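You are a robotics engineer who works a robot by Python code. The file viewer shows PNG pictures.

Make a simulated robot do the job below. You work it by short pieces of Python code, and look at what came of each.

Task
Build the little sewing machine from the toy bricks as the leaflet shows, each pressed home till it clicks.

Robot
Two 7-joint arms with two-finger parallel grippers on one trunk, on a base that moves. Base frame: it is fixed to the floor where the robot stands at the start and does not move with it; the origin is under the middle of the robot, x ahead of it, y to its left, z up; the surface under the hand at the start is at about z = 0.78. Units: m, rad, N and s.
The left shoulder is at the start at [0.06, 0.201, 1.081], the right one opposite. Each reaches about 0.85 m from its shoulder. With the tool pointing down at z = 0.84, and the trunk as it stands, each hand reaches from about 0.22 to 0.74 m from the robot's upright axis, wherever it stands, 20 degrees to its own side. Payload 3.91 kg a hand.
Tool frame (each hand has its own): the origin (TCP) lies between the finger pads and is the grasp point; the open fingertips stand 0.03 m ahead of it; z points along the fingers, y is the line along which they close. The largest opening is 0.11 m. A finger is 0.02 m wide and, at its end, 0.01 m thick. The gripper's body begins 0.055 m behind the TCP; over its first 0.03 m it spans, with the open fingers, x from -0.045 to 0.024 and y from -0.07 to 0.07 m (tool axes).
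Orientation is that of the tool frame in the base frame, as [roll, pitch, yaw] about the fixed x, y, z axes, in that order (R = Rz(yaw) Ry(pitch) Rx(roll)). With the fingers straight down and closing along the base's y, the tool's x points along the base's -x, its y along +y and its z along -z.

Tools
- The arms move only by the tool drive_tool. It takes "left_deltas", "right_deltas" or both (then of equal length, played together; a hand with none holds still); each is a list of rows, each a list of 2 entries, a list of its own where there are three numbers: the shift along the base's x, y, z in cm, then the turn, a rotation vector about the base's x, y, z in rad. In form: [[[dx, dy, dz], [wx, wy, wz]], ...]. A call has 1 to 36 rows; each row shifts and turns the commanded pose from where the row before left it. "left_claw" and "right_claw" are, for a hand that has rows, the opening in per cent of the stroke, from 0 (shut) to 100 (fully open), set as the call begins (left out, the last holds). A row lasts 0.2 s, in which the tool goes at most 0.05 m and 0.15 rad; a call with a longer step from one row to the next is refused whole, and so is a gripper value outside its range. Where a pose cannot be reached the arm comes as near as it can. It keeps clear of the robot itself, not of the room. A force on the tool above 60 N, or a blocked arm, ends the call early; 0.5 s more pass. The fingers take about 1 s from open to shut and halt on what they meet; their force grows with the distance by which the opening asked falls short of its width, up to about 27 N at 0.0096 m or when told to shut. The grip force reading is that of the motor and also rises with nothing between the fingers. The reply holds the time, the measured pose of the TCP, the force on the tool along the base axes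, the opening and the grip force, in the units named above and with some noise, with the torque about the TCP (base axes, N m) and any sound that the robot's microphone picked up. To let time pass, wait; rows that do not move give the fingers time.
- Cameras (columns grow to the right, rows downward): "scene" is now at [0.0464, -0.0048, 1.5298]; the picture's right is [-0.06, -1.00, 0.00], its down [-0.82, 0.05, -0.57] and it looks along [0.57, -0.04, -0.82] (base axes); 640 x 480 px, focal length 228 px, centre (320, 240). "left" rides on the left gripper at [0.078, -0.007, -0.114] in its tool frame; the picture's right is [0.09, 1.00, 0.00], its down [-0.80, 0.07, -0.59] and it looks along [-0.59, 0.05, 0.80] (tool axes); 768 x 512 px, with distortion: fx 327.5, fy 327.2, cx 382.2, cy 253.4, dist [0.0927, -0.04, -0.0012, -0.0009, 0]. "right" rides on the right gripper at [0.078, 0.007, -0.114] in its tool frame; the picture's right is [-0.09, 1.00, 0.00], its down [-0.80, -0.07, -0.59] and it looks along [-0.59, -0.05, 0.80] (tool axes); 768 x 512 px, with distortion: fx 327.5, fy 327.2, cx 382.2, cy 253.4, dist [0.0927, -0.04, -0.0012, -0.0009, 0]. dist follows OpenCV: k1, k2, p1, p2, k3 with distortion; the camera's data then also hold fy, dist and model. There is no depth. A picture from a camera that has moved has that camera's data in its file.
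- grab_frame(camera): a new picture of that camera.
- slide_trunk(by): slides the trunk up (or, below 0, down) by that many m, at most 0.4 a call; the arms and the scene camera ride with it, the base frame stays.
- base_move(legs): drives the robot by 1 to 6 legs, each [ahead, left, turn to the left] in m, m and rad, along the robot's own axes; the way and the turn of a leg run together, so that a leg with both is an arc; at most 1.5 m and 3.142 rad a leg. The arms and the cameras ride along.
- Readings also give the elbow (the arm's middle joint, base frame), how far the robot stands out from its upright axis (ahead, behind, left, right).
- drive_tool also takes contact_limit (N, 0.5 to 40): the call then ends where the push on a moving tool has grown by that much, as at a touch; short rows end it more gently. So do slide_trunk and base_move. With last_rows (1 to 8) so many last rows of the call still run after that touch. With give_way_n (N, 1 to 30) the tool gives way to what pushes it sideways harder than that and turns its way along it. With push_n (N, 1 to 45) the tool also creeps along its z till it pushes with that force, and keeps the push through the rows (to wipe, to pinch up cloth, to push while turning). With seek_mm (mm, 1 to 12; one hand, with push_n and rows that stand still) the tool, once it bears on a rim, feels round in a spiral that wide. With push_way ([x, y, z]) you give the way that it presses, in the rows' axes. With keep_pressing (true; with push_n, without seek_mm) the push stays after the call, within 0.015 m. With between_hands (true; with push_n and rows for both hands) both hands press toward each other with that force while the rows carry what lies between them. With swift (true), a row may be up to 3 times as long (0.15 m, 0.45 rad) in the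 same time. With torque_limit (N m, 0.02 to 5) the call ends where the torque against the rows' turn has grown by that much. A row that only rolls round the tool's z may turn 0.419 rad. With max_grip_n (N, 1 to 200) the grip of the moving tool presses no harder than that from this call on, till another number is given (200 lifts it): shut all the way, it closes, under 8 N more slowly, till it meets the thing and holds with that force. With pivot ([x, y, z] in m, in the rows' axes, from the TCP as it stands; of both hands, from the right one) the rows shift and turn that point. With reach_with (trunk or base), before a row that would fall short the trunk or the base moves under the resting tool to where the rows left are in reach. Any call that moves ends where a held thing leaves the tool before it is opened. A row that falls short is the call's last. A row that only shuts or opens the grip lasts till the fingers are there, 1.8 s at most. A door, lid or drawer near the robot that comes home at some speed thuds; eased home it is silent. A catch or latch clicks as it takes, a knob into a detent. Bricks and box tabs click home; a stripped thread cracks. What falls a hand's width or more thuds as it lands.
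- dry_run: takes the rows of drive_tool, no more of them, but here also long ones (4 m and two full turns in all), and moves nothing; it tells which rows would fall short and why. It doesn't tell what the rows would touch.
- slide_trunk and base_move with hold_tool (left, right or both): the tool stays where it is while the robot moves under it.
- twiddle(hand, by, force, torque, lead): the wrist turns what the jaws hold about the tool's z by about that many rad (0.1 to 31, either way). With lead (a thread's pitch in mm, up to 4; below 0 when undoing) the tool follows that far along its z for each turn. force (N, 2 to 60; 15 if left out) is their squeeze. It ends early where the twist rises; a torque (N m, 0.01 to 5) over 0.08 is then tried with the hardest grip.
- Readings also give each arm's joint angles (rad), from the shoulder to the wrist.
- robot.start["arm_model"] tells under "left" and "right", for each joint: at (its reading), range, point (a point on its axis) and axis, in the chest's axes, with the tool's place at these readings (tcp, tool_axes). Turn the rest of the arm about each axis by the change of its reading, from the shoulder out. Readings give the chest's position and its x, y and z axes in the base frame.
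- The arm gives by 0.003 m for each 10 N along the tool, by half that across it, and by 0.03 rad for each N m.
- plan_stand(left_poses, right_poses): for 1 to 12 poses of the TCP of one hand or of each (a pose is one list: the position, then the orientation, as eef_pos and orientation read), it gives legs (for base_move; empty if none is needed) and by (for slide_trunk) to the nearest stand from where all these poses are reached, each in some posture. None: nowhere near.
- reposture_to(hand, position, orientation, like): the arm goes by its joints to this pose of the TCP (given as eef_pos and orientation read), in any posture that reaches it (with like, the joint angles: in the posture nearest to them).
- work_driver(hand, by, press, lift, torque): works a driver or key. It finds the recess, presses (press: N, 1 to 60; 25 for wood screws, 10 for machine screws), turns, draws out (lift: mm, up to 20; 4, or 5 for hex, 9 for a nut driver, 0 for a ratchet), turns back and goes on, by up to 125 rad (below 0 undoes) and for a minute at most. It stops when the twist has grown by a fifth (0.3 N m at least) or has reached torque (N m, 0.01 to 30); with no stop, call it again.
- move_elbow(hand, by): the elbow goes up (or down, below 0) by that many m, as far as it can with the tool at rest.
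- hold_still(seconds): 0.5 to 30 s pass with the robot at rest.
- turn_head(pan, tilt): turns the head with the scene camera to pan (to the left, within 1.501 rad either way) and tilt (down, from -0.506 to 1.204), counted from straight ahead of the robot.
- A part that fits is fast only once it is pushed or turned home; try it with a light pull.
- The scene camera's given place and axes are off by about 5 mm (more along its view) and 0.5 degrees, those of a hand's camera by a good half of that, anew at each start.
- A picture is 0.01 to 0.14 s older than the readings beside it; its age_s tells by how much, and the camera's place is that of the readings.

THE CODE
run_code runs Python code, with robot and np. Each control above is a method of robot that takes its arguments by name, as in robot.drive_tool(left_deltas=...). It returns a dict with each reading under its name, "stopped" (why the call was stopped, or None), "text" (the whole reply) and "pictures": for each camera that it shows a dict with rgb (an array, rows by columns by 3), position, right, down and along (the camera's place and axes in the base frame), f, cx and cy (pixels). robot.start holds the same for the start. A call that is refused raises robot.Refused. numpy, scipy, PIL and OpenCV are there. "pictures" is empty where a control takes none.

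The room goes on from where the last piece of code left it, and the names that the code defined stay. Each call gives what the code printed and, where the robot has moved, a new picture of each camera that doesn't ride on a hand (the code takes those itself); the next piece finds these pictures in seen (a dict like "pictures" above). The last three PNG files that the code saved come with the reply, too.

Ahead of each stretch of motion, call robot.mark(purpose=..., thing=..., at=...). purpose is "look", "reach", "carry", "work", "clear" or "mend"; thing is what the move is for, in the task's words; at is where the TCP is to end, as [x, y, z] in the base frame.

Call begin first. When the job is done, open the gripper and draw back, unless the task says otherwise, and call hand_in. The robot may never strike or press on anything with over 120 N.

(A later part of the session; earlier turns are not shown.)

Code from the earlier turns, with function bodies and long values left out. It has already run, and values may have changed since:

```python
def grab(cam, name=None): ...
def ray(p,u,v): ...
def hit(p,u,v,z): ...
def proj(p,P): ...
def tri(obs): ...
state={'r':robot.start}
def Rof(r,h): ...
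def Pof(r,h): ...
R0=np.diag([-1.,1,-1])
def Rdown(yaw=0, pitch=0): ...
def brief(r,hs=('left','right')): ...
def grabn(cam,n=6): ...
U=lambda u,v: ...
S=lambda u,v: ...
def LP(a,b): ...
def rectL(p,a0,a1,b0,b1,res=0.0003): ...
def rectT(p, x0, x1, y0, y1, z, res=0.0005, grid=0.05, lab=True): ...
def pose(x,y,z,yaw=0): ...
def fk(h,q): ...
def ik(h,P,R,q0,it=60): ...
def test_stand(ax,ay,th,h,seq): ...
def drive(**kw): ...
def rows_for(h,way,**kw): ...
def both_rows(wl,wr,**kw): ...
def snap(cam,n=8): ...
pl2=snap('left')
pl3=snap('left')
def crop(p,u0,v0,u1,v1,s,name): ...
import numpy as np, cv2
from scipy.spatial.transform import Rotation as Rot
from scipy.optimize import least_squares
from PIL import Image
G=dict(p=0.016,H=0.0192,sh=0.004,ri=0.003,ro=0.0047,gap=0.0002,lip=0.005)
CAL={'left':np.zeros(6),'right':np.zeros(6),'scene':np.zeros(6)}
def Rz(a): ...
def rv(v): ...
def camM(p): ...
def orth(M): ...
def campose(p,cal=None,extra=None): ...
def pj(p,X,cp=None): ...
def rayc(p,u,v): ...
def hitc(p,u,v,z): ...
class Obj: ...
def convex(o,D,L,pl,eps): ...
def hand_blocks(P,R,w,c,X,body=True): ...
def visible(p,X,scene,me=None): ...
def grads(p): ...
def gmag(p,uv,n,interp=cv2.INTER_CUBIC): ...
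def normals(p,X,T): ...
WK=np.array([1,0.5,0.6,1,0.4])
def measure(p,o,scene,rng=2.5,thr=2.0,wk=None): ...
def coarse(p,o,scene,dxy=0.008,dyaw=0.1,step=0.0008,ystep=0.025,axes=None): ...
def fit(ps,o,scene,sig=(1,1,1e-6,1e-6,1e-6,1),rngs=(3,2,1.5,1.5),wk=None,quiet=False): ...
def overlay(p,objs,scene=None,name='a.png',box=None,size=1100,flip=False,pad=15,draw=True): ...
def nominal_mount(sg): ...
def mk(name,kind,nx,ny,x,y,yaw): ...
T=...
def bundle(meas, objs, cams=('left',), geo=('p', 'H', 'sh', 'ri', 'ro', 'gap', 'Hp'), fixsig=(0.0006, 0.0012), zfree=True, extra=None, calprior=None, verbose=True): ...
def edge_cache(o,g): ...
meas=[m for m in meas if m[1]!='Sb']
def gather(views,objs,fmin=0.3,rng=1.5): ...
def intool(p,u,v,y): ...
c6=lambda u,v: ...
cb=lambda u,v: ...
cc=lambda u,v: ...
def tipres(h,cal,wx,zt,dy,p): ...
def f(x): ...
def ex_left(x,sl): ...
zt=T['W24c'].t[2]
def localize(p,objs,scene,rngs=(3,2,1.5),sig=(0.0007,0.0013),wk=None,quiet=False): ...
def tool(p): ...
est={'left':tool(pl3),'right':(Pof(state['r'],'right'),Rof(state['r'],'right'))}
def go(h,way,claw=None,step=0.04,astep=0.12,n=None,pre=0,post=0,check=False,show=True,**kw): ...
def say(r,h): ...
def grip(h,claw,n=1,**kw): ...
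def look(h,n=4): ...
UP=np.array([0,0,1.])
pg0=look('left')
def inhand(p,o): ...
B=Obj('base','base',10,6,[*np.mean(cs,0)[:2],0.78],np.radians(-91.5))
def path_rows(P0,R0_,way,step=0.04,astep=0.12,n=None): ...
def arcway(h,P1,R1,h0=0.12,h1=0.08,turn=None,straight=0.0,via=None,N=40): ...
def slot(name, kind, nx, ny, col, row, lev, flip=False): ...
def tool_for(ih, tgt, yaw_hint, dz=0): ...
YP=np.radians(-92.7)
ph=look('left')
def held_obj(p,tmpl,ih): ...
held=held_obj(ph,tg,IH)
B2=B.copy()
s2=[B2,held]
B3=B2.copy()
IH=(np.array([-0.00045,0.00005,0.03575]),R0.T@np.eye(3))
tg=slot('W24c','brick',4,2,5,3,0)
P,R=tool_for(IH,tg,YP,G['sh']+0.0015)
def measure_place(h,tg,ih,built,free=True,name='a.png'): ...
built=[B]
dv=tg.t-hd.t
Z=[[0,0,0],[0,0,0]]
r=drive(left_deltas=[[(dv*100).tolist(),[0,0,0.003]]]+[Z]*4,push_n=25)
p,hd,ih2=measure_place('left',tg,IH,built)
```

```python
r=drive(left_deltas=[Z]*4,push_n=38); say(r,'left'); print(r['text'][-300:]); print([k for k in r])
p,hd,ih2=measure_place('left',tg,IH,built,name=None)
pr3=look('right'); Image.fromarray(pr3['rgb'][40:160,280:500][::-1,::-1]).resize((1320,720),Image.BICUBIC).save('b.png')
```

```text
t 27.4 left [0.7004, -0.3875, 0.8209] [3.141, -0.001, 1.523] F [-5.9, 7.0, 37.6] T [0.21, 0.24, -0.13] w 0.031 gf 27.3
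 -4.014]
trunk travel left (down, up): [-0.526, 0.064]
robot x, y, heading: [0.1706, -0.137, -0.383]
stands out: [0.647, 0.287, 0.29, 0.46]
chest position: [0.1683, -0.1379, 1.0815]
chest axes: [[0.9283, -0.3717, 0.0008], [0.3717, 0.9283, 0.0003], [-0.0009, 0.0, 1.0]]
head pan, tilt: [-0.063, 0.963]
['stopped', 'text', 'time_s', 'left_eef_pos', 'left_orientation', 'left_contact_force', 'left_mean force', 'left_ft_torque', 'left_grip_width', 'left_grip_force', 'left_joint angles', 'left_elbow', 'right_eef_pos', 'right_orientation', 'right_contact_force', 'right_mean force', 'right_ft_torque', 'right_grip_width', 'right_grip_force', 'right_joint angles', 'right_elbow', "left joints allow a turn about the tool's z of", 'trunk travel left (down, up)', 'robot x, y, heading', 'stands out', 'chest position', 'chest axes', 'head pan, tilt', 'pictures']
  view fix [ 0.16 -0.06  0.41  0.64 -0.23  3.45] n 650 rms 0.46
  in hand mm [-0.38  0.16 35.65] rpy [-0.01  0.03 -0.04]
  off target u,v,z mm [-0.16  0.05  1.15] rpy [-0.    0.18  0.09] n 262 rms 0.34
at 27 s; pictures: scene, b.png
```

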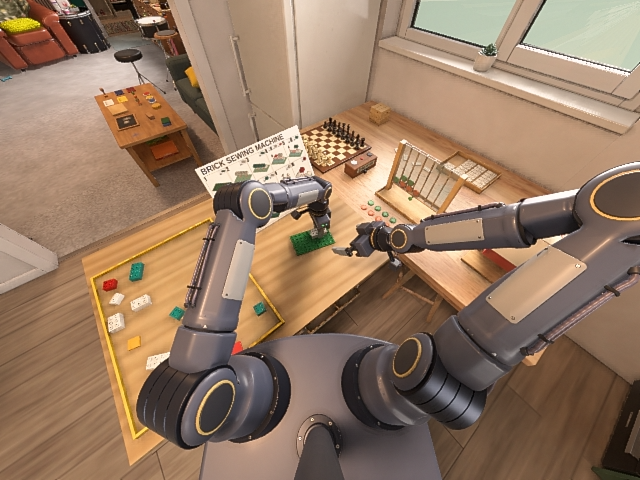

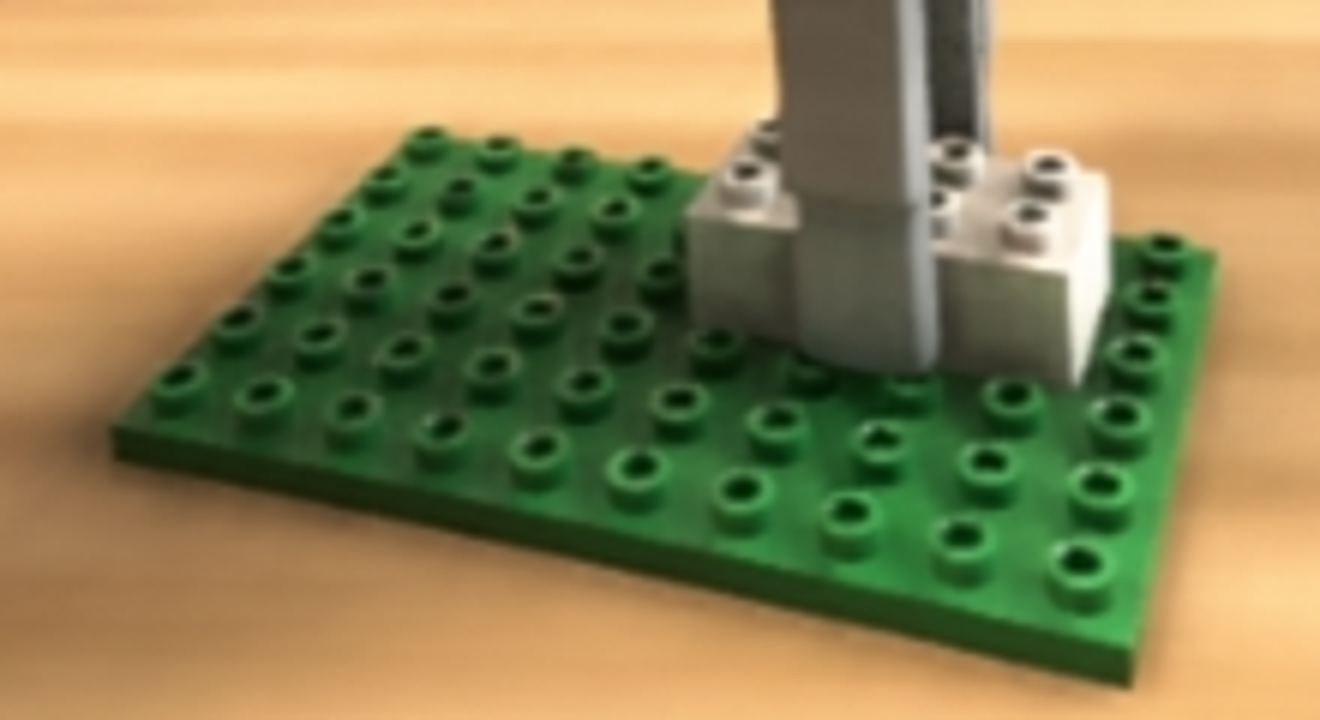

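```python
LOG=[]
def drive(**kw):
    r=robot.drive_tool(**kw); state['r']=r; LOG.append(r['text']); return r
print(r['text'])
pr3['others']=[(*tool(p),0.031)]
s2=[B,tg]
pr3['fix']=np.r_[-0.0059,0.0011,0.003,0,0,0]
localize(pr3,[B],s2,sig=(0.005,0.008),rngs=(4,3,2,1.5,1.5))
for nm,wk in dict(top=[1,0,0,0,0],bot=[0,1,0,0,0],studs=[0,0,0,1,0.4]).items():
    c=tg.copy(); c.name=nm; fit(pr3,c,[B,c],sig=(1e-6,1e-6,1,1e-6,1e-6,1e-6),wk=np.array(wk,float),quiet=True); print(nm,(c.t-tg.t)[2]*1000,c.n,c.rms)
overlay(pr3,[tg,B],name='a.png',box=(300,75,400,145),flip=True,size=1300);
```

```text
time_s: 27.4
left_eef_pos: [0.7004, -0.3875, 0.8209]
left_orientation: [3.141, -0.001, 1.523]
left_contact_force: [-5.9, 7.0, 37.6]
left_mean force: [-5.74, 7.21, 33.99]
left_ft_torque: [0.21, 0.24, -0.13]
left_grip_width: 0.031
left_grip_force: 27.3
left_joint angles: [-0.318, 1.36, 0.113, 0.937, -0.517, 1.038, -0.581]
left_elbow: [0.5641, -0.1594, 1.184]
right_eef_pos: [0.528, -0.4235, 0.9535]
right_orientation: [-3.131, 0.798, -2.755]
right_contact_force: [0.4, -0.7, -0.6]
right_mean force: [0.07, 0.33, 0.25]
right_ft_torque: [0.02, 0.04, 0.02]
right_grip_width: 0.1099
right_grip_force: 0.1
right_joint angles: [0.565, 0.499, 0.559, 2.271, -0.363, -0.101, -0.628]
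right_elbow: [0.2108, -0.5667, 1.3321]
left joints allow a turn about the tool's z of: [2.618, -4.014]
trunk travel left (down, up): [-0.526, 0.064]
robot x, y, heading: [0.1706, -0.137, -0.383]
stands out: [0.647, 0.287, 0.29, 0.46]
chest position: [0.1683, -0.1379, 1.0815]
chest axes: [[0.9283, -0.3717, 0.0008], [0.3717, 0.9283, 0.0003], [-0.0009, 0.0, 1.0]]
head pan, tilt: [-0.063, 0.963]
  view fix [-4.49  0.9   0.02  1.88 -3.99  4.25] n 1294 rms 0.38
top 0.7253484851353909 44 0.370672477972375
bot 0.2141639376205262 14 0.44885356743140065
studs 0.6953167368562996 83 0.42211803751144045
at 27 s; pictures: a.png
```

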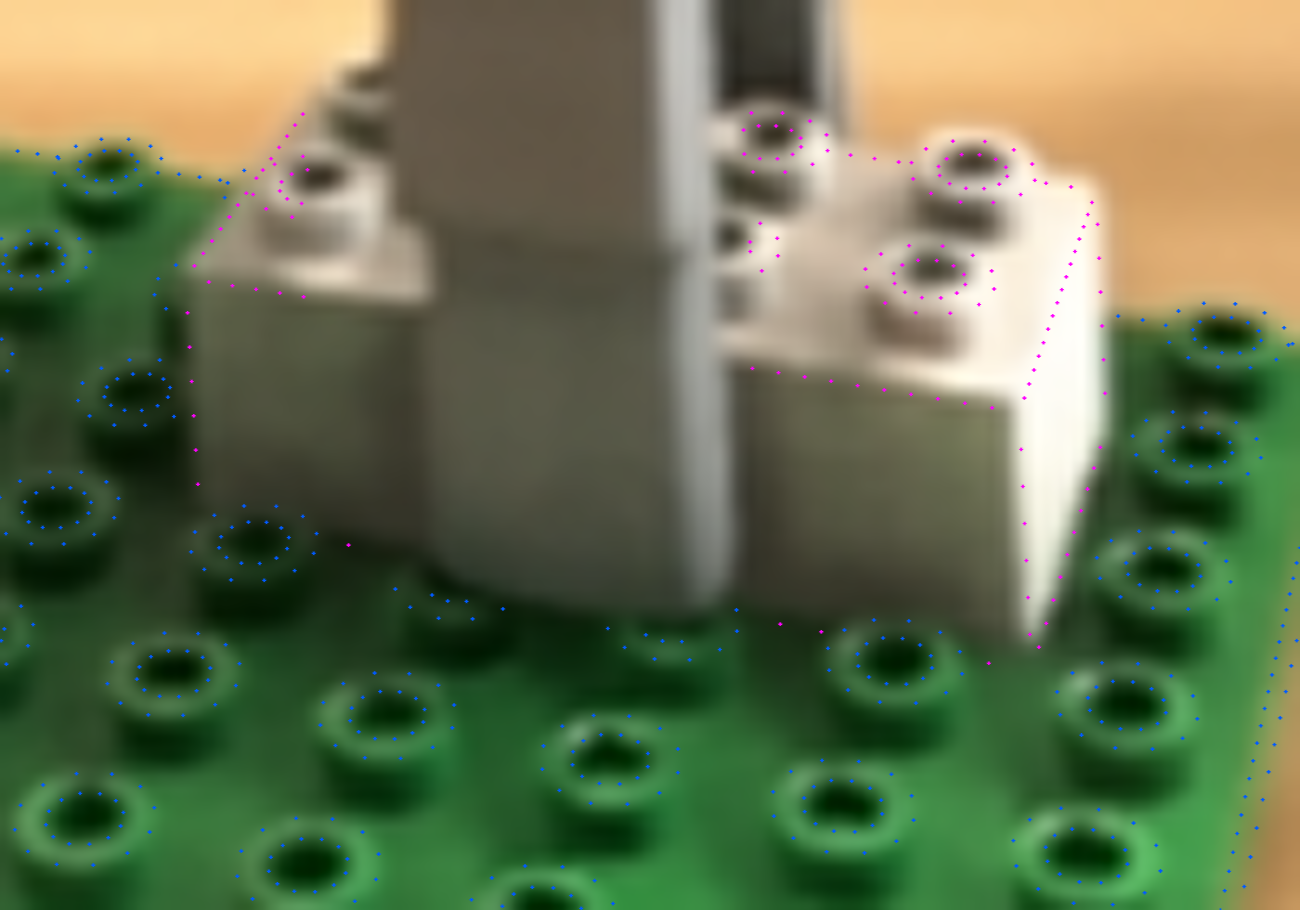

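```python
r=robot.hold_still(seconds=0.5); state['r']=r; LOG.append(r['text']); say(r,'left'); print(r['left_mean force'])
p=look('left'); crop(p,300,120,470,290,7,'a.png')
```

```text
t 27.9 left [0.7004, -0.3875, 0.8209] [3.141, -0.001, 1.523] F [-6.5, 7.3, 36.9] T [0.18, 0.16, -0.18] w 0.031 gf 27.1
[-5.82, 7.77, 37.85]
at 28 s; pictures: scene, a.png
```

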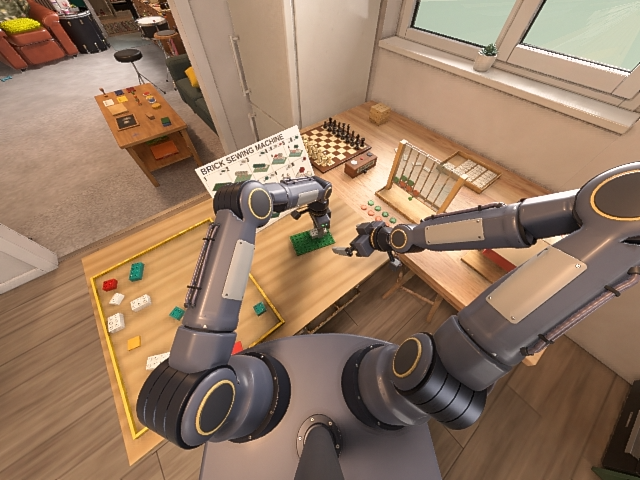

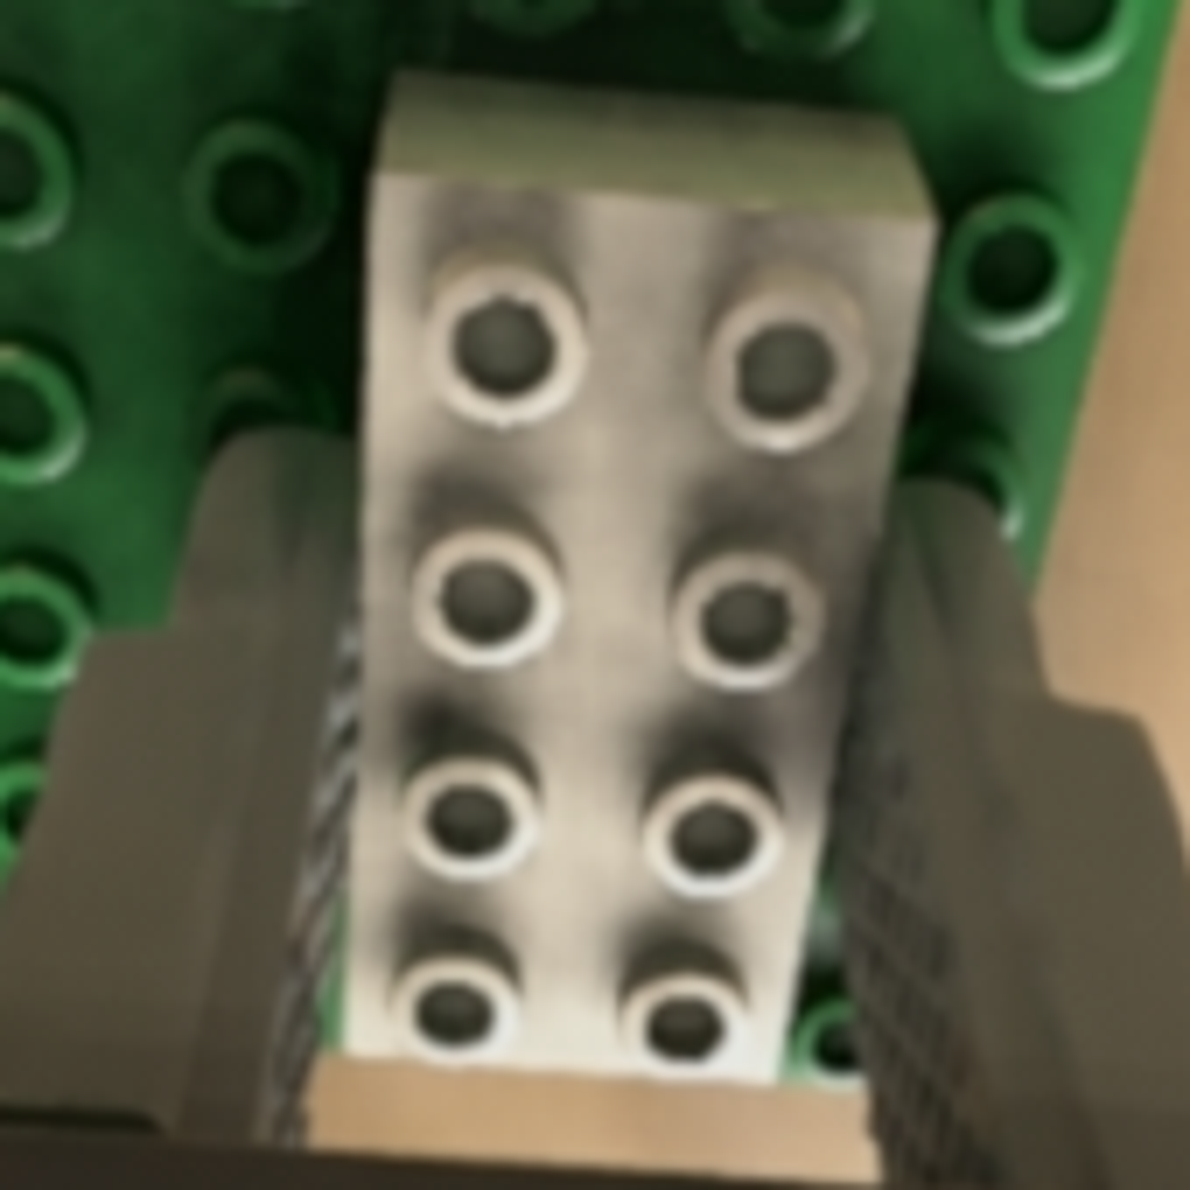

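```python
r=drive(left_deltas=[Z]*3,push_n=1); say(r,'left')
r=drive(left_deltas=[[[0,0,0.12],[0,0,0]]]*2+[Z]*2); say(r,'left'); print(r['left_mean force'])
p,hd,ih2=measure_place('left',tg,IH,built,name=None)
```

```text
t 28.9 left [0.7003, -0.3869, 0.821] [3.141, -0.003, 1.523] F [0.3, 0.8, -0.6] T [-0.03, -0.03, 0.02] w 0.031 gf 27.4
t 29.8 left [0.6996, -0.3878, 0.8251] [3.141, -0.001, 1.523] F [-0.1, -0.5, -0.5] T [-0.01, 0.0, 0.0] w 0.031 gf 26.4
[-0.1, -0.12, -0.86]
  view fix [ 0.45  0.01 -1.62  0.42 -0.58  2.44] n 596 rms 0.57
  in hand mm [-0.39  0.17 35.66] rpy [-0.01  0.03 -0.04]
  off target u,v,z mm [-0.23 -0.    1.5 ] rpy [0.09 0.19 0.09] n 263 rms 0.34
at 30 s; pictures: scene
```

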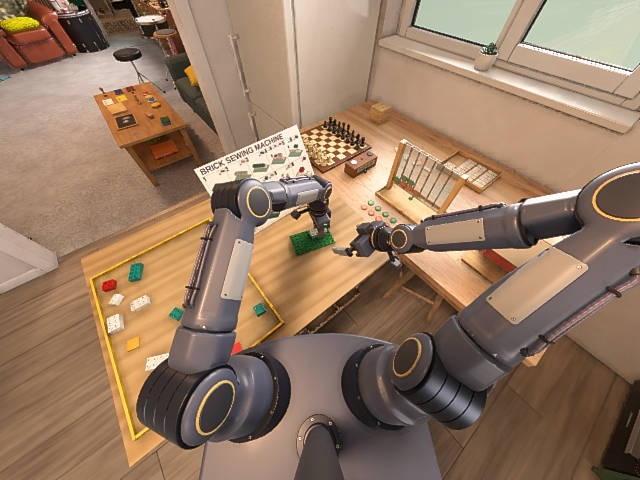

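```python
robot.mark(purpose='mend',thing='white 2x4 brick',at=[0.700,-0.3875,0.824])
r=drive(left_deltas=[[[0,0,-0.12],[0,0,0]]]*2+[Z]); say(r,'left')
r=drive(left_deltas=[Z]*2+[[[0,0,0.2],[0,0,0]]]*2,left_claw=35); say(r,'left')
grip('left',0)
p=look('left'); localize(p,[B],[B,tg]); c=tg.copy(); fit(p,c,[B,c],sig=(1,1,1,1e-6,1e-6,1)); print(B.R.T@(c.t-tg.t)*1000); ih3=inhand(p,c)
robot.mark(purpose='work',thing='white 2x4 brick',at=[0.700,-0.3875,0.824])
r=drive(left_deltas=[Z]*5,push_n=25); say(r,'left')
p,hd,ih2=measure_place('left',tg,ih3,built,name=None)
```

```text
t 30.5 left [0.6999, -0.3869, 0.8208] [3.141, -0.001, 1.523] F [-0.4, -0.4, 0.2] T [-0.07, -0.02, -0.01] w 0.031 gf 26.9
t 32.1 left [0.6999, -0.3872, 0.8249] [3.141, -0.001, 1.523] F [-0.3, 0.2, -0.6] T [0.0, 0.01, 0.0] w 0.039 gf 0.1
t 32.9 left [0.6995, -0.3876, 0.8244] [-3.14, -0.003, 1.523] F [1.0, 0.9, -0.3] T [0.01, 0.01, 0.0] w 0.0303 gf 27.0
  view fix [-0.17  0.63  0.58  0.42  1.01  0.96] n 473 rms 0.48
W24c: t [ 699.42 -386.27  785.78] rpy [ -0.    -0.   -92.72] n 258 rms 0.32
[-2.1026  0.2035  1.0681]
  in hand mm [-0.38  0.21 39.72] rpy [ 0.13 -0.34  0.06]
t 34.1 left [0.6997, -0.3873, 0.8242] [-3.14, -0.003, 1.523] F [-3.5, 4.5, 25.1] T [0.15, 0.11, -0.04] w 0.0303 gf 26.8
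    | heard: click
  view fix [ 0.39 -0.76  0.83 -0.27 -0.55  3.45] n 679 rms 0.45
  in hand mm [-0.3   0.19 39.61] rpy [ 0.13 -0.28  0.01]
  off target u,v,z mm [-0.14  0.1   0.65] rpy [ 0.11 -0.09  0.05] n 261 rms 0.34
at 34 s; pictures: scene
```

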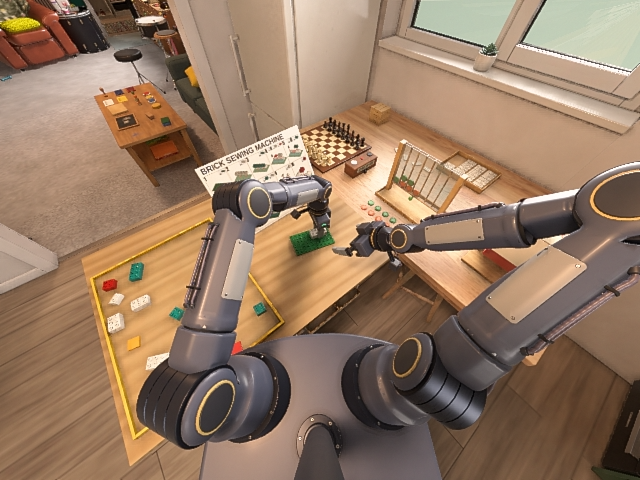

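```python
src4=r'''
def respec():
    for o in built[1:]:
        n=slot(o.name,*o.spec); o.t,o.R=n.t,n.R
def refit_build(p,scene,rngs=(3,2,1.5),quiet=False,use=None):
    s=np.array([0.02,0.02,0.1,0.001,0.0013,0.0013]); x=np.zeros(6); t0,y0=B.t.copy(),B.yaw; c0=np.array(p.get('fix',np.zeros(6)))
    def setx(x):
        B.t=t0+[x[0],x[1],0]; B.R=Rz(y0+x[2]); respec(); p['fix']=np.array([c0[0],c0[1],x[3],x[4],x[5],c0[5]])
    for rng in rngs:
        setx(x); ms=[]
        for o in (use or built):
            idx,m,n,w=measure(p,o,scene,rng)
            if len(idx)>8: ms.append(((o.edges()[0][idx]@o.R.T+o.t-B.t)@B.R,m,n,w))
        X,m,n,w=[np.concatenate(a) for a in zip(*ms)]
        def res(y):
            x=y*1e-3; return ((pj(p,X@Rz(y0+x[2]).T+t0+[x[0],x[1],0],campose(p,None,np.array([c0[0],c0[1],x[3],x[4],x[5],c0[5]])))-m)*n).sum(1)*w
        def full(y):
            e=res(y); return np.r_[np.sign(e)*0.4*np.sqrt(np.log1p((e/0.4)**2))/0.8,y*1e-3/s]
        x=least_squares(full,x*1e3).x*1e-3
    setx(x); rms=np.sqrt(np.mean(res(x*1e3)**2))
    if not quiet: print('  build',np.round(B.t[:2]*1000,1),'yaw %.2f'%np.degrees(B.yaw),'step',np.round(x*1000,2),'n',len(X),'rms %.2f'%rms)
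    return rms
def coarse_build(p,scene,d=0.004,step=0.0005):
    Xs=[];Ts=[];Ws=[]
    for o in built:
        L,Tn,K=o.edges(); X=L@o.R.T+o.t; v=visible(p,X,scene,o); Xs.append(X[v]);Ts.append((Tn@o.R.T)[v]);Ws.append(WK[K[v]])
    X,Tn,W=map(np.concatenate,(Xs,Ts,Ws)); uv,n=normals(p,X,Tn); s=np.arange(-d,d+1e-9,step); D=np.array([[a,b,0] for a in s for b in s])
    best=(-1,)
    for a in (-0.02,-0.01,0,0.01,0.02):
        Y=(X-B.t)@Rz(a).T+B.t
        UV=pj(p,(Y[None]+D[:,None]).reshape(-1,3)).reshape(len(D),-1,2)
        sc=(np.sqrt(gmag(p,UV,n[None],cv2.INTER_LINEAR))*W).mean(1); k=sc.argmax()
        if sc[k]>best[0]: best=(sc[k],D[k],a)
    B.t=B.t+best[1]; B.R=Rz(B.yaw+best[2]); respec()
def measure_place(h,tg,ih,name='a.png',sig=(0.003,0.003,0.0006,0.004,0.004,0.05),d=0.004):
    p=look(h); hd=held_obj(p,tg,ih); s2=built+[hd]
    if d: coarse_build(p,s2,d)
    refit_build(p,s2); n=slot(tg.name,*tg.spec); tg.t,tg.R=n.t,n.R
    hd=held_obj(p,tg,ih); s2=built+[hd]
    fit(p,hd,s2,sig=sig,quiet=True); ih2=inhand(p,hd)
    d=B.R.T@(hd.t-tg.t); e=Rot.from_matrix(tg.R.T@hd.R).as_euler('xyz',degrees=True); e[2]=(e[2]+45)%90-45
    print('  off target u,v,z mm',np.round(d*1000,2),'rpy',np.round(e,2),'n',hd.n,'rms %.2f'%hd.rms); hd.off=d; hd.ang=e
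    if name: overlay(p,[hd]+built,s2,name=name,size=800)
    est[h]=tool(p); return p,hd,ih2
def relax(h):
    r=drive(**{f'{h}_deltas':[Z]*2},push_n=1); say(r,h); est[h]=tool(look(h,1)); return r
def grasp_pose(o,yaw_hint,across=True,depth=0.039,shift=0):
    ys=[o.yaw+k*np.pi/2 for k in range(-4,5) if (o.nx==o.ny and o.kind!='slope') or (k%2==0)==across]
    y=yaw_hint if o.kind=='round' else min(ys,key=lambda a:abs(a-yaw_hint))
    R=Rdown(y); return o.t+UP*depth+R[:,0]*shift,R
def reach(h,o,Pg,Rg,thing,claw=46,out=0.02,stop_above=0.0,h0=0.08,h1=0.10,via=None,turn=None,pre=2):
    robot.mark(purpose='reach',thing=thing,at=Pg.tolist())
    way=arcway(h,Pg+UP*max(0.025,stop_above),Rg,h0,h1,straight=out,via=via,turn=turn)
    if stop_above<0.025: way+=[(Pg+UP*stop_above,Rg)]
    return go(h,way,claw=claw,pre=pre,check=True,step=0.045,astep=0.14)
def see_pick(h,o,name='a.png',dxy=0.003):
    p=look(h); sc=list(T.values()); coarse(p,o,sc,dxy,0.05,step=0.0005); fit(p,o,sc,sig=(1,1,1e-6,1e-6,1e-6,1))
    ih=inhand(p,o); est[h]=tool(p)
    if name: overlay(p,[o],sc,name=name,size=600,pad=45)
    return p,ih
def see_held(h,o,name='b.png',sig=(1,1,0.001,0.01,0.01,1)):
    p=look(h); sc=list(T.values()); P,R=tool(p); t=R.T@(o.t-P); t[1]=0; o.t=P+R@t
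    if o.kind!='round':
        k=np.round((o.yaw-np.arctan2(-R[1,0],-R[0,0]))/(np.pi/2)); o.R=R@R0.T@Rz(k*np.pi/2)
    fit(p,o,sc,sig=sig); ih=inhand(p,o); est[h]=tool(p)
    if name: overlay(p,[o],sc,name=name,size=600,pad=45)
    return p,ih
def carry(h,tg,ih,yaw_hint,thing,above=0.012,off=(0,0),h0=0.10,h1=0.08,drop=0.015,via=None,turn=None,out=0.01):
    P,R=tool_for(ih,tg,yaw_hint); robot.mark(purpose='carry',thing=thing,at=P.tolist())
    P=P+UP*above+B.R@np.array([*off,0])
    way=arcway(h,P+UP*drop,R,h0,h1,straight=out,via=via,turn=turn)+[(P,R)]
    return go(h,way,check=True,step=0.045,astep=0.14)
'''
open('vis4.py','w').write(src4); exec(src4)
built=[B,tg]
robot.mark(purpose='clear',thing='white 2x4 brick',at=[0.700,-0.3875,0.85])
relax('left')
o=T['W24b']; Pg,Rg=grasp_pose(o,np.radians(-60)); print(Pg)
reach('left',o,Pg,Rg,'white 2x4 brick')
p,ih=see_pick('left',o)
```

```text
t 35.0 left [0.7004, -0.3872, 0.8237] [3.141, -0.003, 1.523] F [0.1, -0.6, 1.6] T [-0.01, -0.02, -0.01] w 0.0303 gf 27.7
[ 0.6998 -0.0318  0.8227]
t 39.7 left [0.7012, -0.0319, 0.8223] [3.134, -0.001, 2.667] F [0.1, 0.8, -0.5] T [0.03, -0.02, 0.01] w 0.0506 gf 0.0
W24b: t [700.03 -31.35 783.67] rpy [  0.   -0.  -27.2] n 301 rms 0.48
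  in hand mm [ 0.41 -0.   39.49] rpy [-0.27 -0.13  0.  ]
at 40 s; pictures: scene, a.png
```

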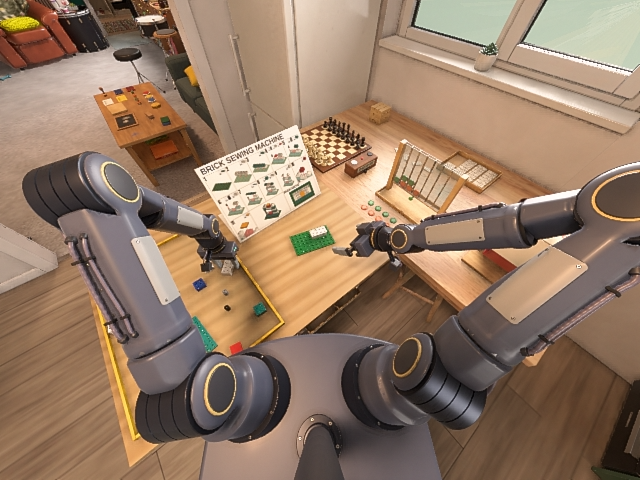

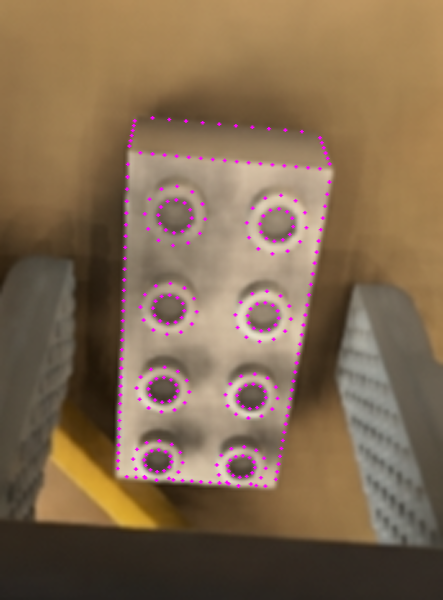

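```python
grip('left',0); p,IH=see_held('left',o,name=None); del T['W24b']
tg=slot('W24b','brick',4,2,1,3,0)
carry('left',tg,IH,YP,'white 2x4 brick',off=(-0.0035,0),h0=0.06,h1=0.05)
p,hd,IH=measure_place('left',tg,IH)
```

```text
t 40.7 left [0.7008, -0.032, 0.822] [3.138, 0.0, 2.666] F [-0.7, -0.1, 2.3] T [0.0, -0.04, 0.01] w 0.0305 gf 27.2
W24b: t [699.92 -31.66 783.97] rpy [  0.23  -0.11 -26.91] n 262 rms 0.37
  in hand mm [ 0.36  0.08 38.41] rpy [-0.   -0.08  0.35]
t 44.3 left [0.7029, -0.3209, 0.8353] [-3.135, -0.002, 1.513] F [0.1, 0.4, -0.4] T [0.0, -0.02, 0.0] w 0.0305 gf 27.0
  build [ 684.4 -354.6] yaw -93.02 step [-0.32 -0.03 -3.38  0.36  0.54  0.19] n 528 rms 0.36
  in hand mm [ 0.49  0.2  38.33] rpy [-0.02  0.03  0.39]
  off target u,v,z mm [-3.39  0.5  12.95] rpy [-0.29  0.13  0.04] n 264 rms 0.38
at 44 s; pictures: scene, a.png
```

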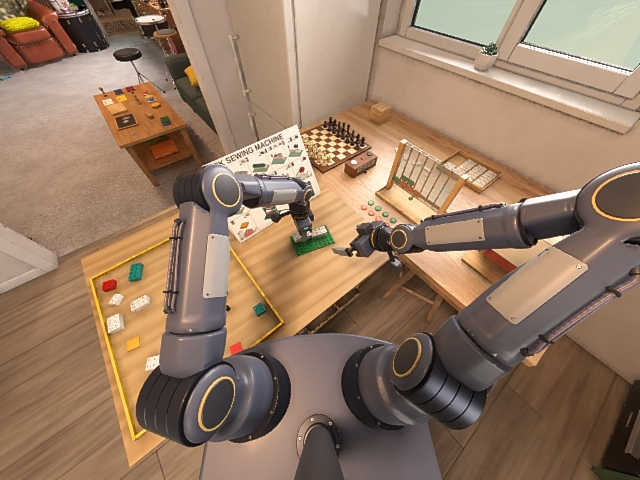

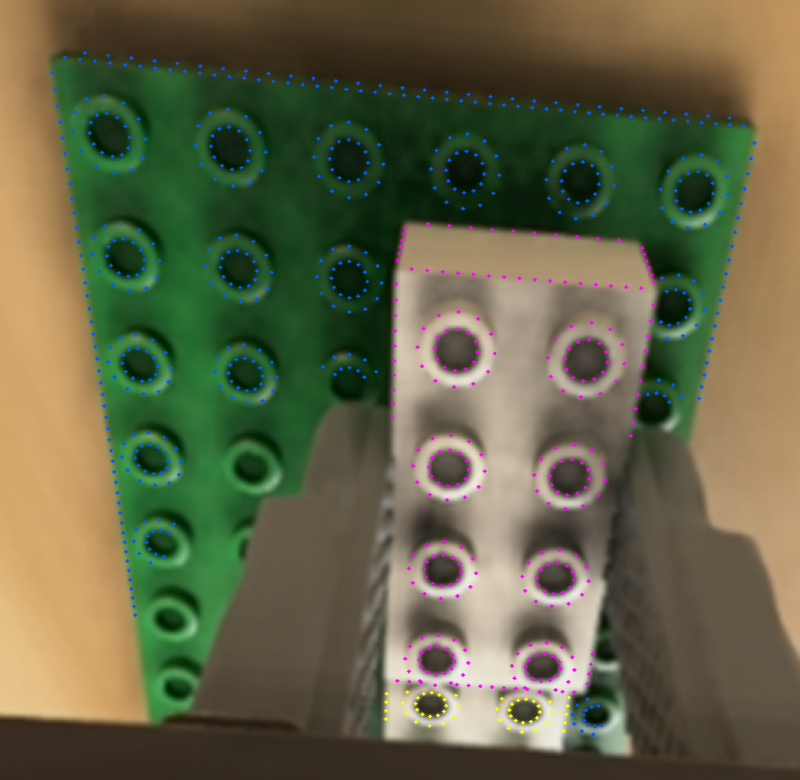

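```python
def approach(h,tg,ih,yaw_hint,z=0.0058,off=(0,0),**kw):
    P,R=tool_for(ih,tg,yaw_hint,z); P=P+B.R@np.array([*off,0])
    go(h,[(P,R)],step=0.006,**kw)
def press(h,tg,hd,ih,thing,F=25,n=5,corr=True,**kw):
    robot.mark(purpose='work',thing=thing,at=(est[h][0]+tg.t-hd.t).tolist())
    dv=(tg.t-hd.t)*corr; dv[2]=0; dw=-np.radians(hd.ang[2])*corr*(tg.kind!='round')
    r=drive(**{f'{h}_deltas':[[(dv*100).tolist(),[0,0,float(dw)]]]+[Z]*(n-1)},push_n=F,**kw); say(r,h); return 'click' in r['text']
def seat(h,tg,ih,yaw_hint,thing,F=25,tol=0.0008,name=None):
    approach(h,tg,ih,yaw_hint)
    p,hd,ih=measure_place(h,tg,ih,name=None,d=0.002)
    if np.abs(hd.off[:2]).max()>tol or (abs(hd.ang[2])>1 and tg.kind!='round'):
        print('NOT PRESSED: off too large'); return False,p,hd,ih
    ok=press(h,tg,hd,ih,thing,F)
    p,hd,ih=measure_place(h,tg,ih,name=name,d=0.002); return ok,p,hd,ih
ok,p,hd,IH=seat('left',tg,IH,YP,'white 2x4 brick'); print(ok)
```

```text
t 45.1 left [0.7023, -0.3239, 0.8269] [3.14, 0.003, 1.512] F [0.8, -0.5, -0.9] T [-0.01, 0.0, 0.01] w 0.0305 gf 27.4
  build [ 684.2 -354.9] yaw -92.86 step [ 0.35  0.2   2.72 -0.22  0.46 -0.1 ] n 520 rms 0.37
  in hand mm [ 0.57  0.18 38.23] rpy [-0.04  0.09  0.37]
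  off target u,v,z mm [-1.17  0.32  5.16] rpy [0.11 0.09 0.  ] n 264 rms 0.36
NOT PRESSED: off too large
False
at 45 s; pictures: scene
```

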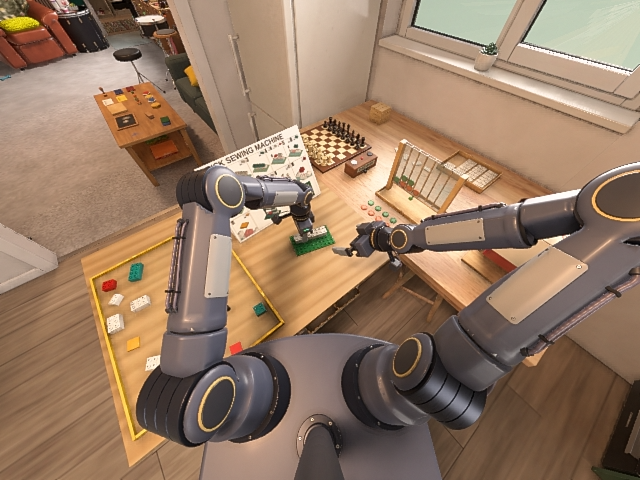

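```python
def seat(h,tg,ih,yaw_hint,thing,F=25,tol=0.0008,name=None,z=0.0058,tries=3):
    for k in range(tries):
        approach(h,tg,ih,yaw_hint,z=z)
        p,hd,ih=measure_place(h,tg,ih,name=None,d=0.002)
        if np.abs(hd.off[:2]).max()<=tol and (abs(hd.ang[2])<=1 or tg.kind=='round'): break
        if np.abs(hd.off[:2]).max()>0.003 or k==tries-1:
            print('NOT PRESSED: off too large'); return False,p,hd,ih
    ok=press(h,tg,hd,ih,thing,F)
    p,hd,ih=measure_place(h,tg,ih,name=name,d=0.002); return ok,p,hd,ih
ok,p,hd,IH=seat('left',tg,IH,YP,'white 2x4 brick',z=0.0055); print(ok)
```

```text
t 45.6 left [0.7026, -0.3251, 0.8267] [3.14, 0.003, 1.512] F [0.4, -0.1, 0.1] T [-0.03, 0.0, -0.02] w 0.0305 gf 27.4
  build [ 684.8 -356.2] yaw -93.09 step [ 0.09  0.2  -3.94 -0.07  0.48 -0.22] n 535 rms 0.38
  in hand mm [ 0.62  0.17 38.15] rpy [-0.06  0.15  0.38]
  off target u,v,z mm [ 0.12 -0.37  5.52] rpy [0.05 0.12 0.06] n 264 rms 0.37
t 46.9 left [0.7025, -0.3267, 0.8229] [3.14, 0.003, 1.512] F [-5.1, 4.3, 24.2] T [0.14, 0.16, -0.04] w 0.0305 gf 26.8
    | heard: click
  build [ 683.7 -356.6] yaw -93.15 step [-0.08  0.1  -1.1   0.14  0.27 -0.45] n 496 rms 0.40
  in hand mm [ 0.62  0.14 38.23] rpy [-0.07  0.25  0.35]
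  off target u,v,z mm [-0.24  0.19  0.59] rpy [-0.01  0.33  0.08] n 264 rms 0.36
True
at 47 s; pictures: scene
```

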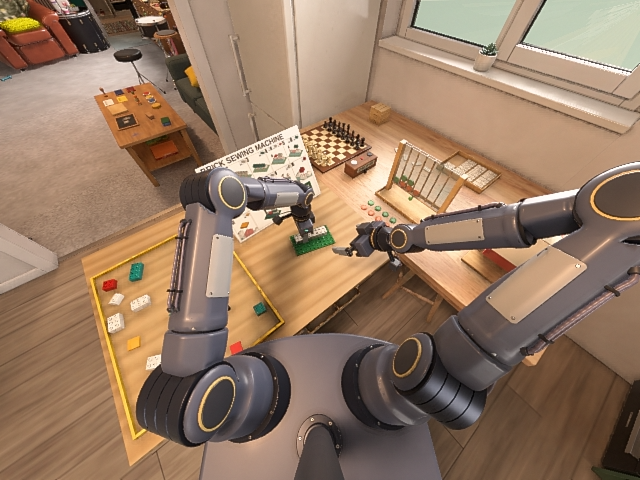

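```python
built.append(tg)
robot.mark(purpose='clear',thing='white 2x4 brick',at=(est['left'][0]+UP*0.02).tolist())
relax('left')
o=T['T24b']; o.t[:2]+=[0.003,-0.001]; Pg,Rg=grasp_pose(o,np.radians(-98),across=False); print(Pg)
reach('left',o,Pg,Rg,'teal 2x4 brick',claw=76,stop_above=0.03,h0=0.09,h1=0.06,via=[0.68,0.05,0.93])
p,ih=see_pick('left',o,dxy=0.005)
for n in ('R22',):
    q=T[n]; sc=list(T.values()); coarse(p,q,sc,0.008,0.15); fit(p,q,sc)
overlay(p,list(T.values()),name='a.png',box=(0,0,768,330),size=1300);
```

```text
t 47.5 left [0.7024, -0.3248, 0.8222] [3.14, 0.003, 1.512] F [-1.3, -1.2, 1.1] T [0.04, -0.06, 0.0] w 0.0305 gf 26.8
[0.8137 0.2695 0.8227]
t 53.2 left [0.8121, 0.2712, 0.8512] [-3.134, 0.004, 1.441] F [-1.0, 0.1, 0.2] T [0.02, 0.01, 0.05] w 0.0837 gf 0.0
T24b: t [815.02 268.7  783.67] rpy [ 0.   -0.   -9.05] n 315 rms 0.31
  in hand mm [-2.39  4.14 68.48] rpy [ 0.23 -0.34 88.4 ]
R22: t [798.29 352.31 783.67] rpy [-0.    0.   -3.73] n 63 rms 0.53
at 53 s; pictures: scene, a.png
```

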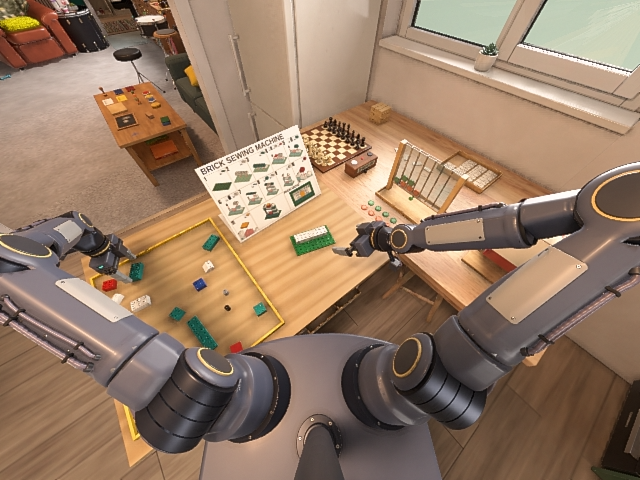

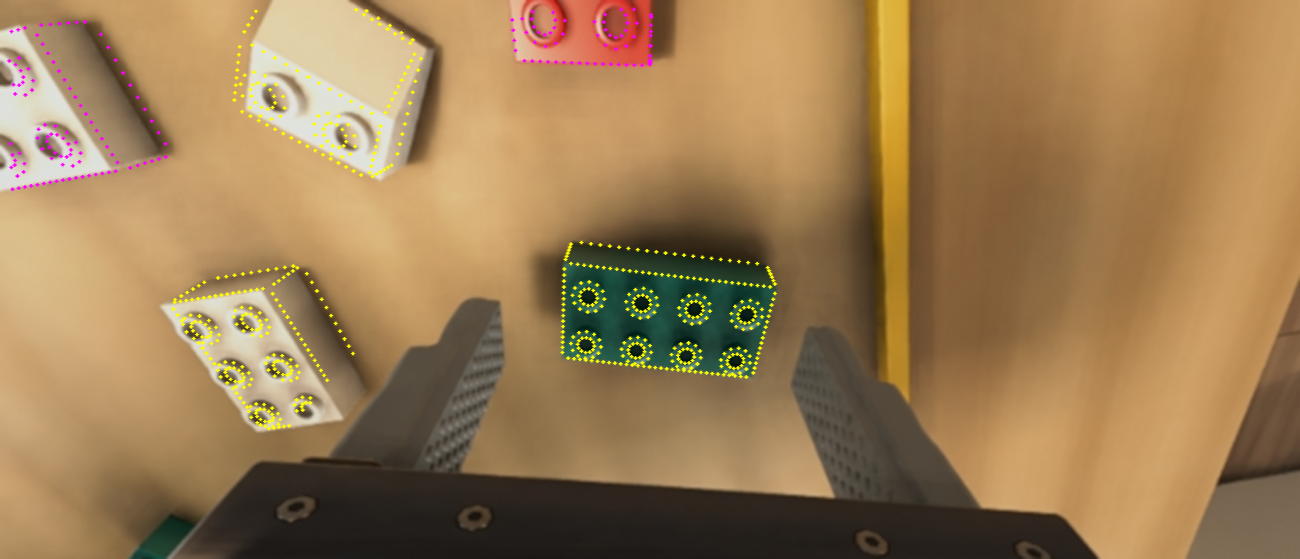

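```python
pT=p; ALL={m[1]:None for m in meas}
def local_meas(p,names,objs,dxy=0.006,dyaw=0.05):
    out=[]; sc=list(objs.values())
    for n in names:
        c=objs[n].copy(); s2=[c if q.name==n else q for q in sc]; coarse(p,c,s2,dxy,dyaw,step=0.0006); fit(p,c,s2,sig=(1,1,0.002,1e-6,1e-6,1)); out.append((p,n,*measure(p,c,s2,1.5)))
    return out
TT=dict(T); TT['W24c']=Obj('W24c','brick',4,2,[0.7131,0.1501,zt],np.radians(4.86)); TT['W24b']=Obj('W24b','brick',4,2,[0.6998,-0.0318,zt],np.radians(-27.2))
meas2=meas+local_meas(pT,['T24b','W23a','W23b','Sb'],TT)+local_meas(pl3,['Sb'],TT)+local_meas(pg0,['W24c','Sa','W23a','B22','Sb'],TT)+local_meas(pl2,['T24b'],TT)
calold=CAL['left'].copy()
bundle(meas2,TT,geo=('p','sh','ri','ro','gap','H'),extra=ex_left,fixsig=(0.0008,0.0015))
print(calold*1000)
```

```text
T24b: t [815.02 268.72 783.71] rpy [ 0.   -0.   -9.05] n 315 rms 0.31
W23a: t [683.89 258.17 785.38] rpy [ 0.    0.   97.74] n 213 rms 0.23
W23b: t [646.05 329.13 783.2 ] rpy [-0.    0.    6.45] n 79 rms 0.27
Sb: t [735.46 334.45 784.89] rpy [ 0.   -0.   58.93] n 116 rms 0.40
Sb: t [736.32 332.76 784.91] rpy [ 0.   -0.   58.76] n 112 rms 0.23
W24c: t [712.91 150.13 784.2 ] rpy [ 0.   -0.    4.91] n 301 rms 0.37
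Sa: t [729.41  37.   784.04] rpy [ -0.     0.   102.15] n 124 rms 0.33
W23a: t [685.13 258.05 783.6 ] rpy [-0.   -0.   97.78] n 244 rms 0.31
B22: t [671.08  73.62 782.67] rpy [ 0.  -0.  14.7] n 176 rms 0.47
Sb: t [736.8  334.08 783.61] rpy [ 0.  -0.  59.3] n 61 rms 0.24
T24b: t [816.32 269.46 782.71] rpy [ 0.   -0.   -8.59] n 176 rms 0.43
n 7503 rms 0.387 med 0.183
   left [-1.3   2.29  3.49  4.62 -0.95 -0.27] +- [0.19 0.18 0.23 1.04 1.1  1.15]
   p [15.97] +- [0.03]
   sh [4.23] +- [0.03]
   ri [2.71] +- [0.01]
   ro [4.68] +- [0.03]
   gap [0.35] +- [0.04]
   H [18.57] +- [0.09]
   ztray [785.45] +- [0.64]
   view 0 left [ 0.44  0.37  1.46  0.56 -2.23  0.04]
   view 1 left [ 0.28  0.07  0.24 -0.57  1.16 -0.01]
   view 2 left [ 0.05 -0.14  0.18 -1.13 -0.02  2.08]
   view 3 left [-0.91 -0.26 -1.33 -1.6   0.52  0.4 ]
   view 4 left [-0.26 -0.67 -0.35  0.51 -2.6  -0.39]
   view 5 left [ 0.41  0.62 -0.19  0.11  0.19 -1.56]
[-0.9237  2.2318  3.4245  4.1904 -3.0418 -1.3576]
at 53 s; pictures: none, as the robot has not moved
```

```python
G['H']=0.0192
bundle(meas2,TT,geo=('sh','ri','ro','gap'),extra=ex_left,fixsig=(0.0008,0.0015)); G['p']=0.016
zt=TT['W24c'].t[2]
for o in T.values(): o.t[2]=zt
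o=T['T24b']; est['left']=tool(pT); print(o.t,np.degrees(o.yaw))
Pg,Rg=grasp_pose(o,np.radians(-98),across=False,depth=0.0385,shift=0.001)
go('left',[(Pg,Rg)],step=0.02)
grip('left',0); p,IH=see_held('left',o,name='b.png')
```

```text
n 7503 rms 0.391 med 0.189
   left [-1.27  2.49  3.51  5.86 -1.13 -0.27] +- [0.19 0.18 0.23 1.03 1.1  1.15]
   sh [4.2] +- [0.03]
   ri [2.71] +- [0.01]
   ro [4.69] +- [0.03]
   gap [0.32] +- [0.03]
   ztray [784.54] +- [0.45]
   view 0 left [ 0.46  0.37  1.47  0.44 -2.25  0.03]
   view 1 left [ 0.26  0.07  0.4  -0.64  1.11  0.08]
   view 2 left [ 0.04 -0.15  0.33 -1.2  -0.02  2.19]
   view 3 left [-0.93 -0.31 -1.42 -1.66  0.76  0.52]
   view 4 left [-0.15 -0.54 -0.43  0.31 -2.85 -0.77]
   view 5 left [ 0.33  0.56 -0.35  0.06  0.52 -1.5 ]
[0.8153 0.2688 0.7845] -9.20957387977219
t 54.1 left [0.8158, 0.2672, 0.8224] [-3.141, 0.0, 1.411] F [0.8, -0.8, 0.4] T [0.01, -0.01, 0.01] w 0.0837 gf 0.1
t 55.3 left [0.8163, 0.2673, 0.8222] [-3.14, 0.002, 1.411] F [0.2, 0.4, 0.8] T [0.03, -0.02, -0.05] w 0.0626 gf 26.9
T24b: t [815.42 269.41 784.78] rpy [ 0.17  0.3  -9.43] n 286 rms 0.33
  in hand mm [ 0.04  0.15 39.35] rpy [ 0.21  0.05 90.01]
at 55 s; pictures: scene, b.png
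```

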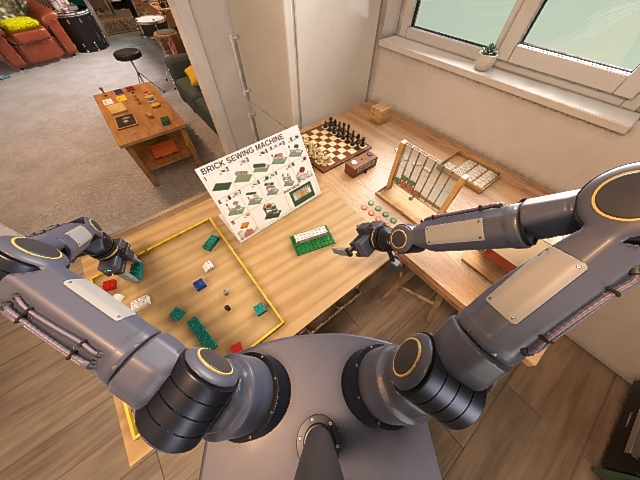

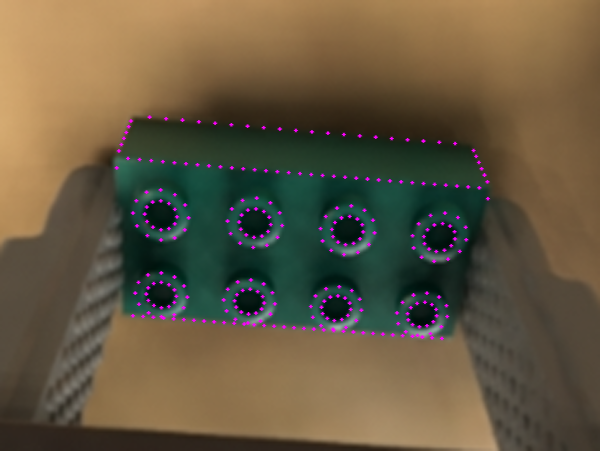

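```python
del T['T24b']
tg=slot('T24b','brick',4,2,5,1,0); Y0=np.radians(-3)
carry('left',tg,IH,Y0,'teal 2x4 brick',off=(0,-0.004),h0=0.09,h1=0.07,via=[0.68,0.0,0.92])
p,hd,IH=measure_place('left',tg,IH,d=0.005)
```

```text
t 60.3 left [0.6637, -0.3886, 0.8333] [3.139, -0.002, 3.082] F [-0.5, 0.2, 0.0] T [-0.02, 0.0, -0.03] w 0.0626 gf 27.6
  build [ 684.5 -353.5] yaw -93.14 step [-0.27  0.1   0.22 -0.77  0.64  0.06] n 832 rms 0.29
  in hand mm [ 0.18  0.02 39.17] rpy [ 0.31  0.06 90.24]
  off target u,v,z mm [ 2.47 -4.78 10.23] rpy [ 0.43 -0.24 -0.02] n 275 rms 0.36
at 60 s; pictures: scene, a.png
```

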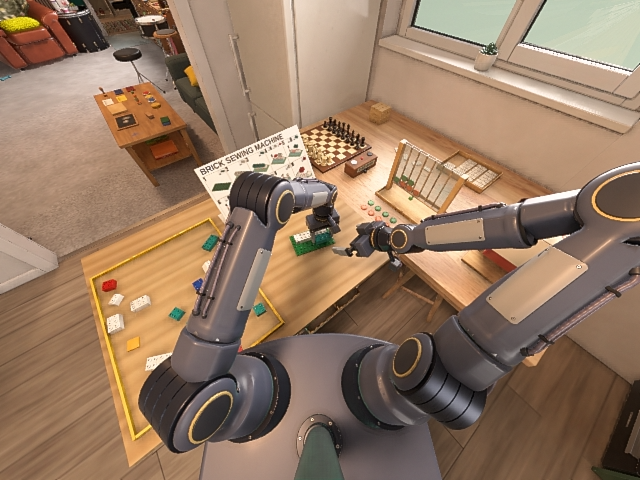

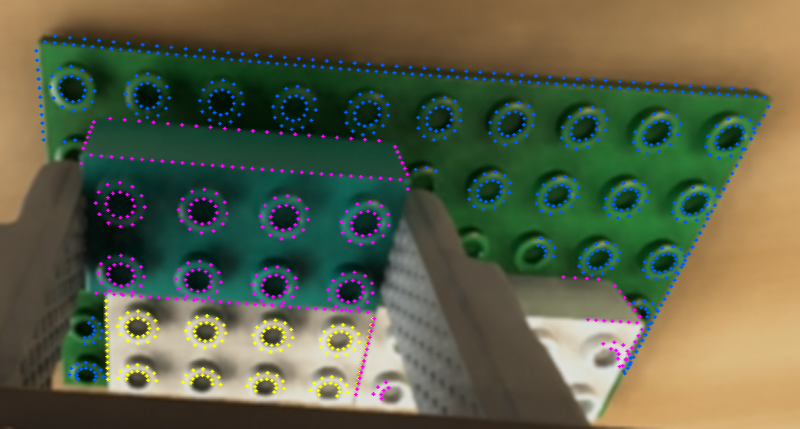

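```python
ok,p,hd,IH=seat('left',tg,IH,Y0,'teal 2x4 brick',z=0.0056); print(ok)
```

```text
t 61.0 left [0.6674, -0.3857, 0.83] [3.14, 0.008, 3.083] F [0.6, -0.1, -0.3] T [0.01, 0.01, 0.02] w 0.0626 gf 27.1
  build [ 685.4 -354.7] yaw -93.11 step [-0.02  0.27  0.51 -0.45  0.89 -0.02] n 854 rms 0.30
  in hand mm [ 0.4  -0.02 38.77] rpy [ 0.25  0.07 90.12]
  off target u,v,z mm [ 0.1  -0.74  6.69] rpy [-0.12 -0.1  -0.18] n 276 rms 0.34
t 62.2 left [0.6689, -0.3875, 0.8235] [3.137, 0.005, 3.092] F [-3.6, 4.4, 20.6] T [0.03, 0.18, -0.06] w 0.0626 gf 27.0
    | heard: click
  build [ 685.2 -354.3] yaw -92.92 step [-0.26 -0.04  3.22 -0.89  1.17 -0.25] n 770 rms 0.29
  in hand mm [ 0.49 -0.01 38.28] rpy [ 0.05  0.11 90.07]
  off target u,v,z mm [-0.08  0.3  -0.21] rpy [-0.13 -0.13  0.01] n 284 rms 0.34
True
at 62 s; pictures: scene
```

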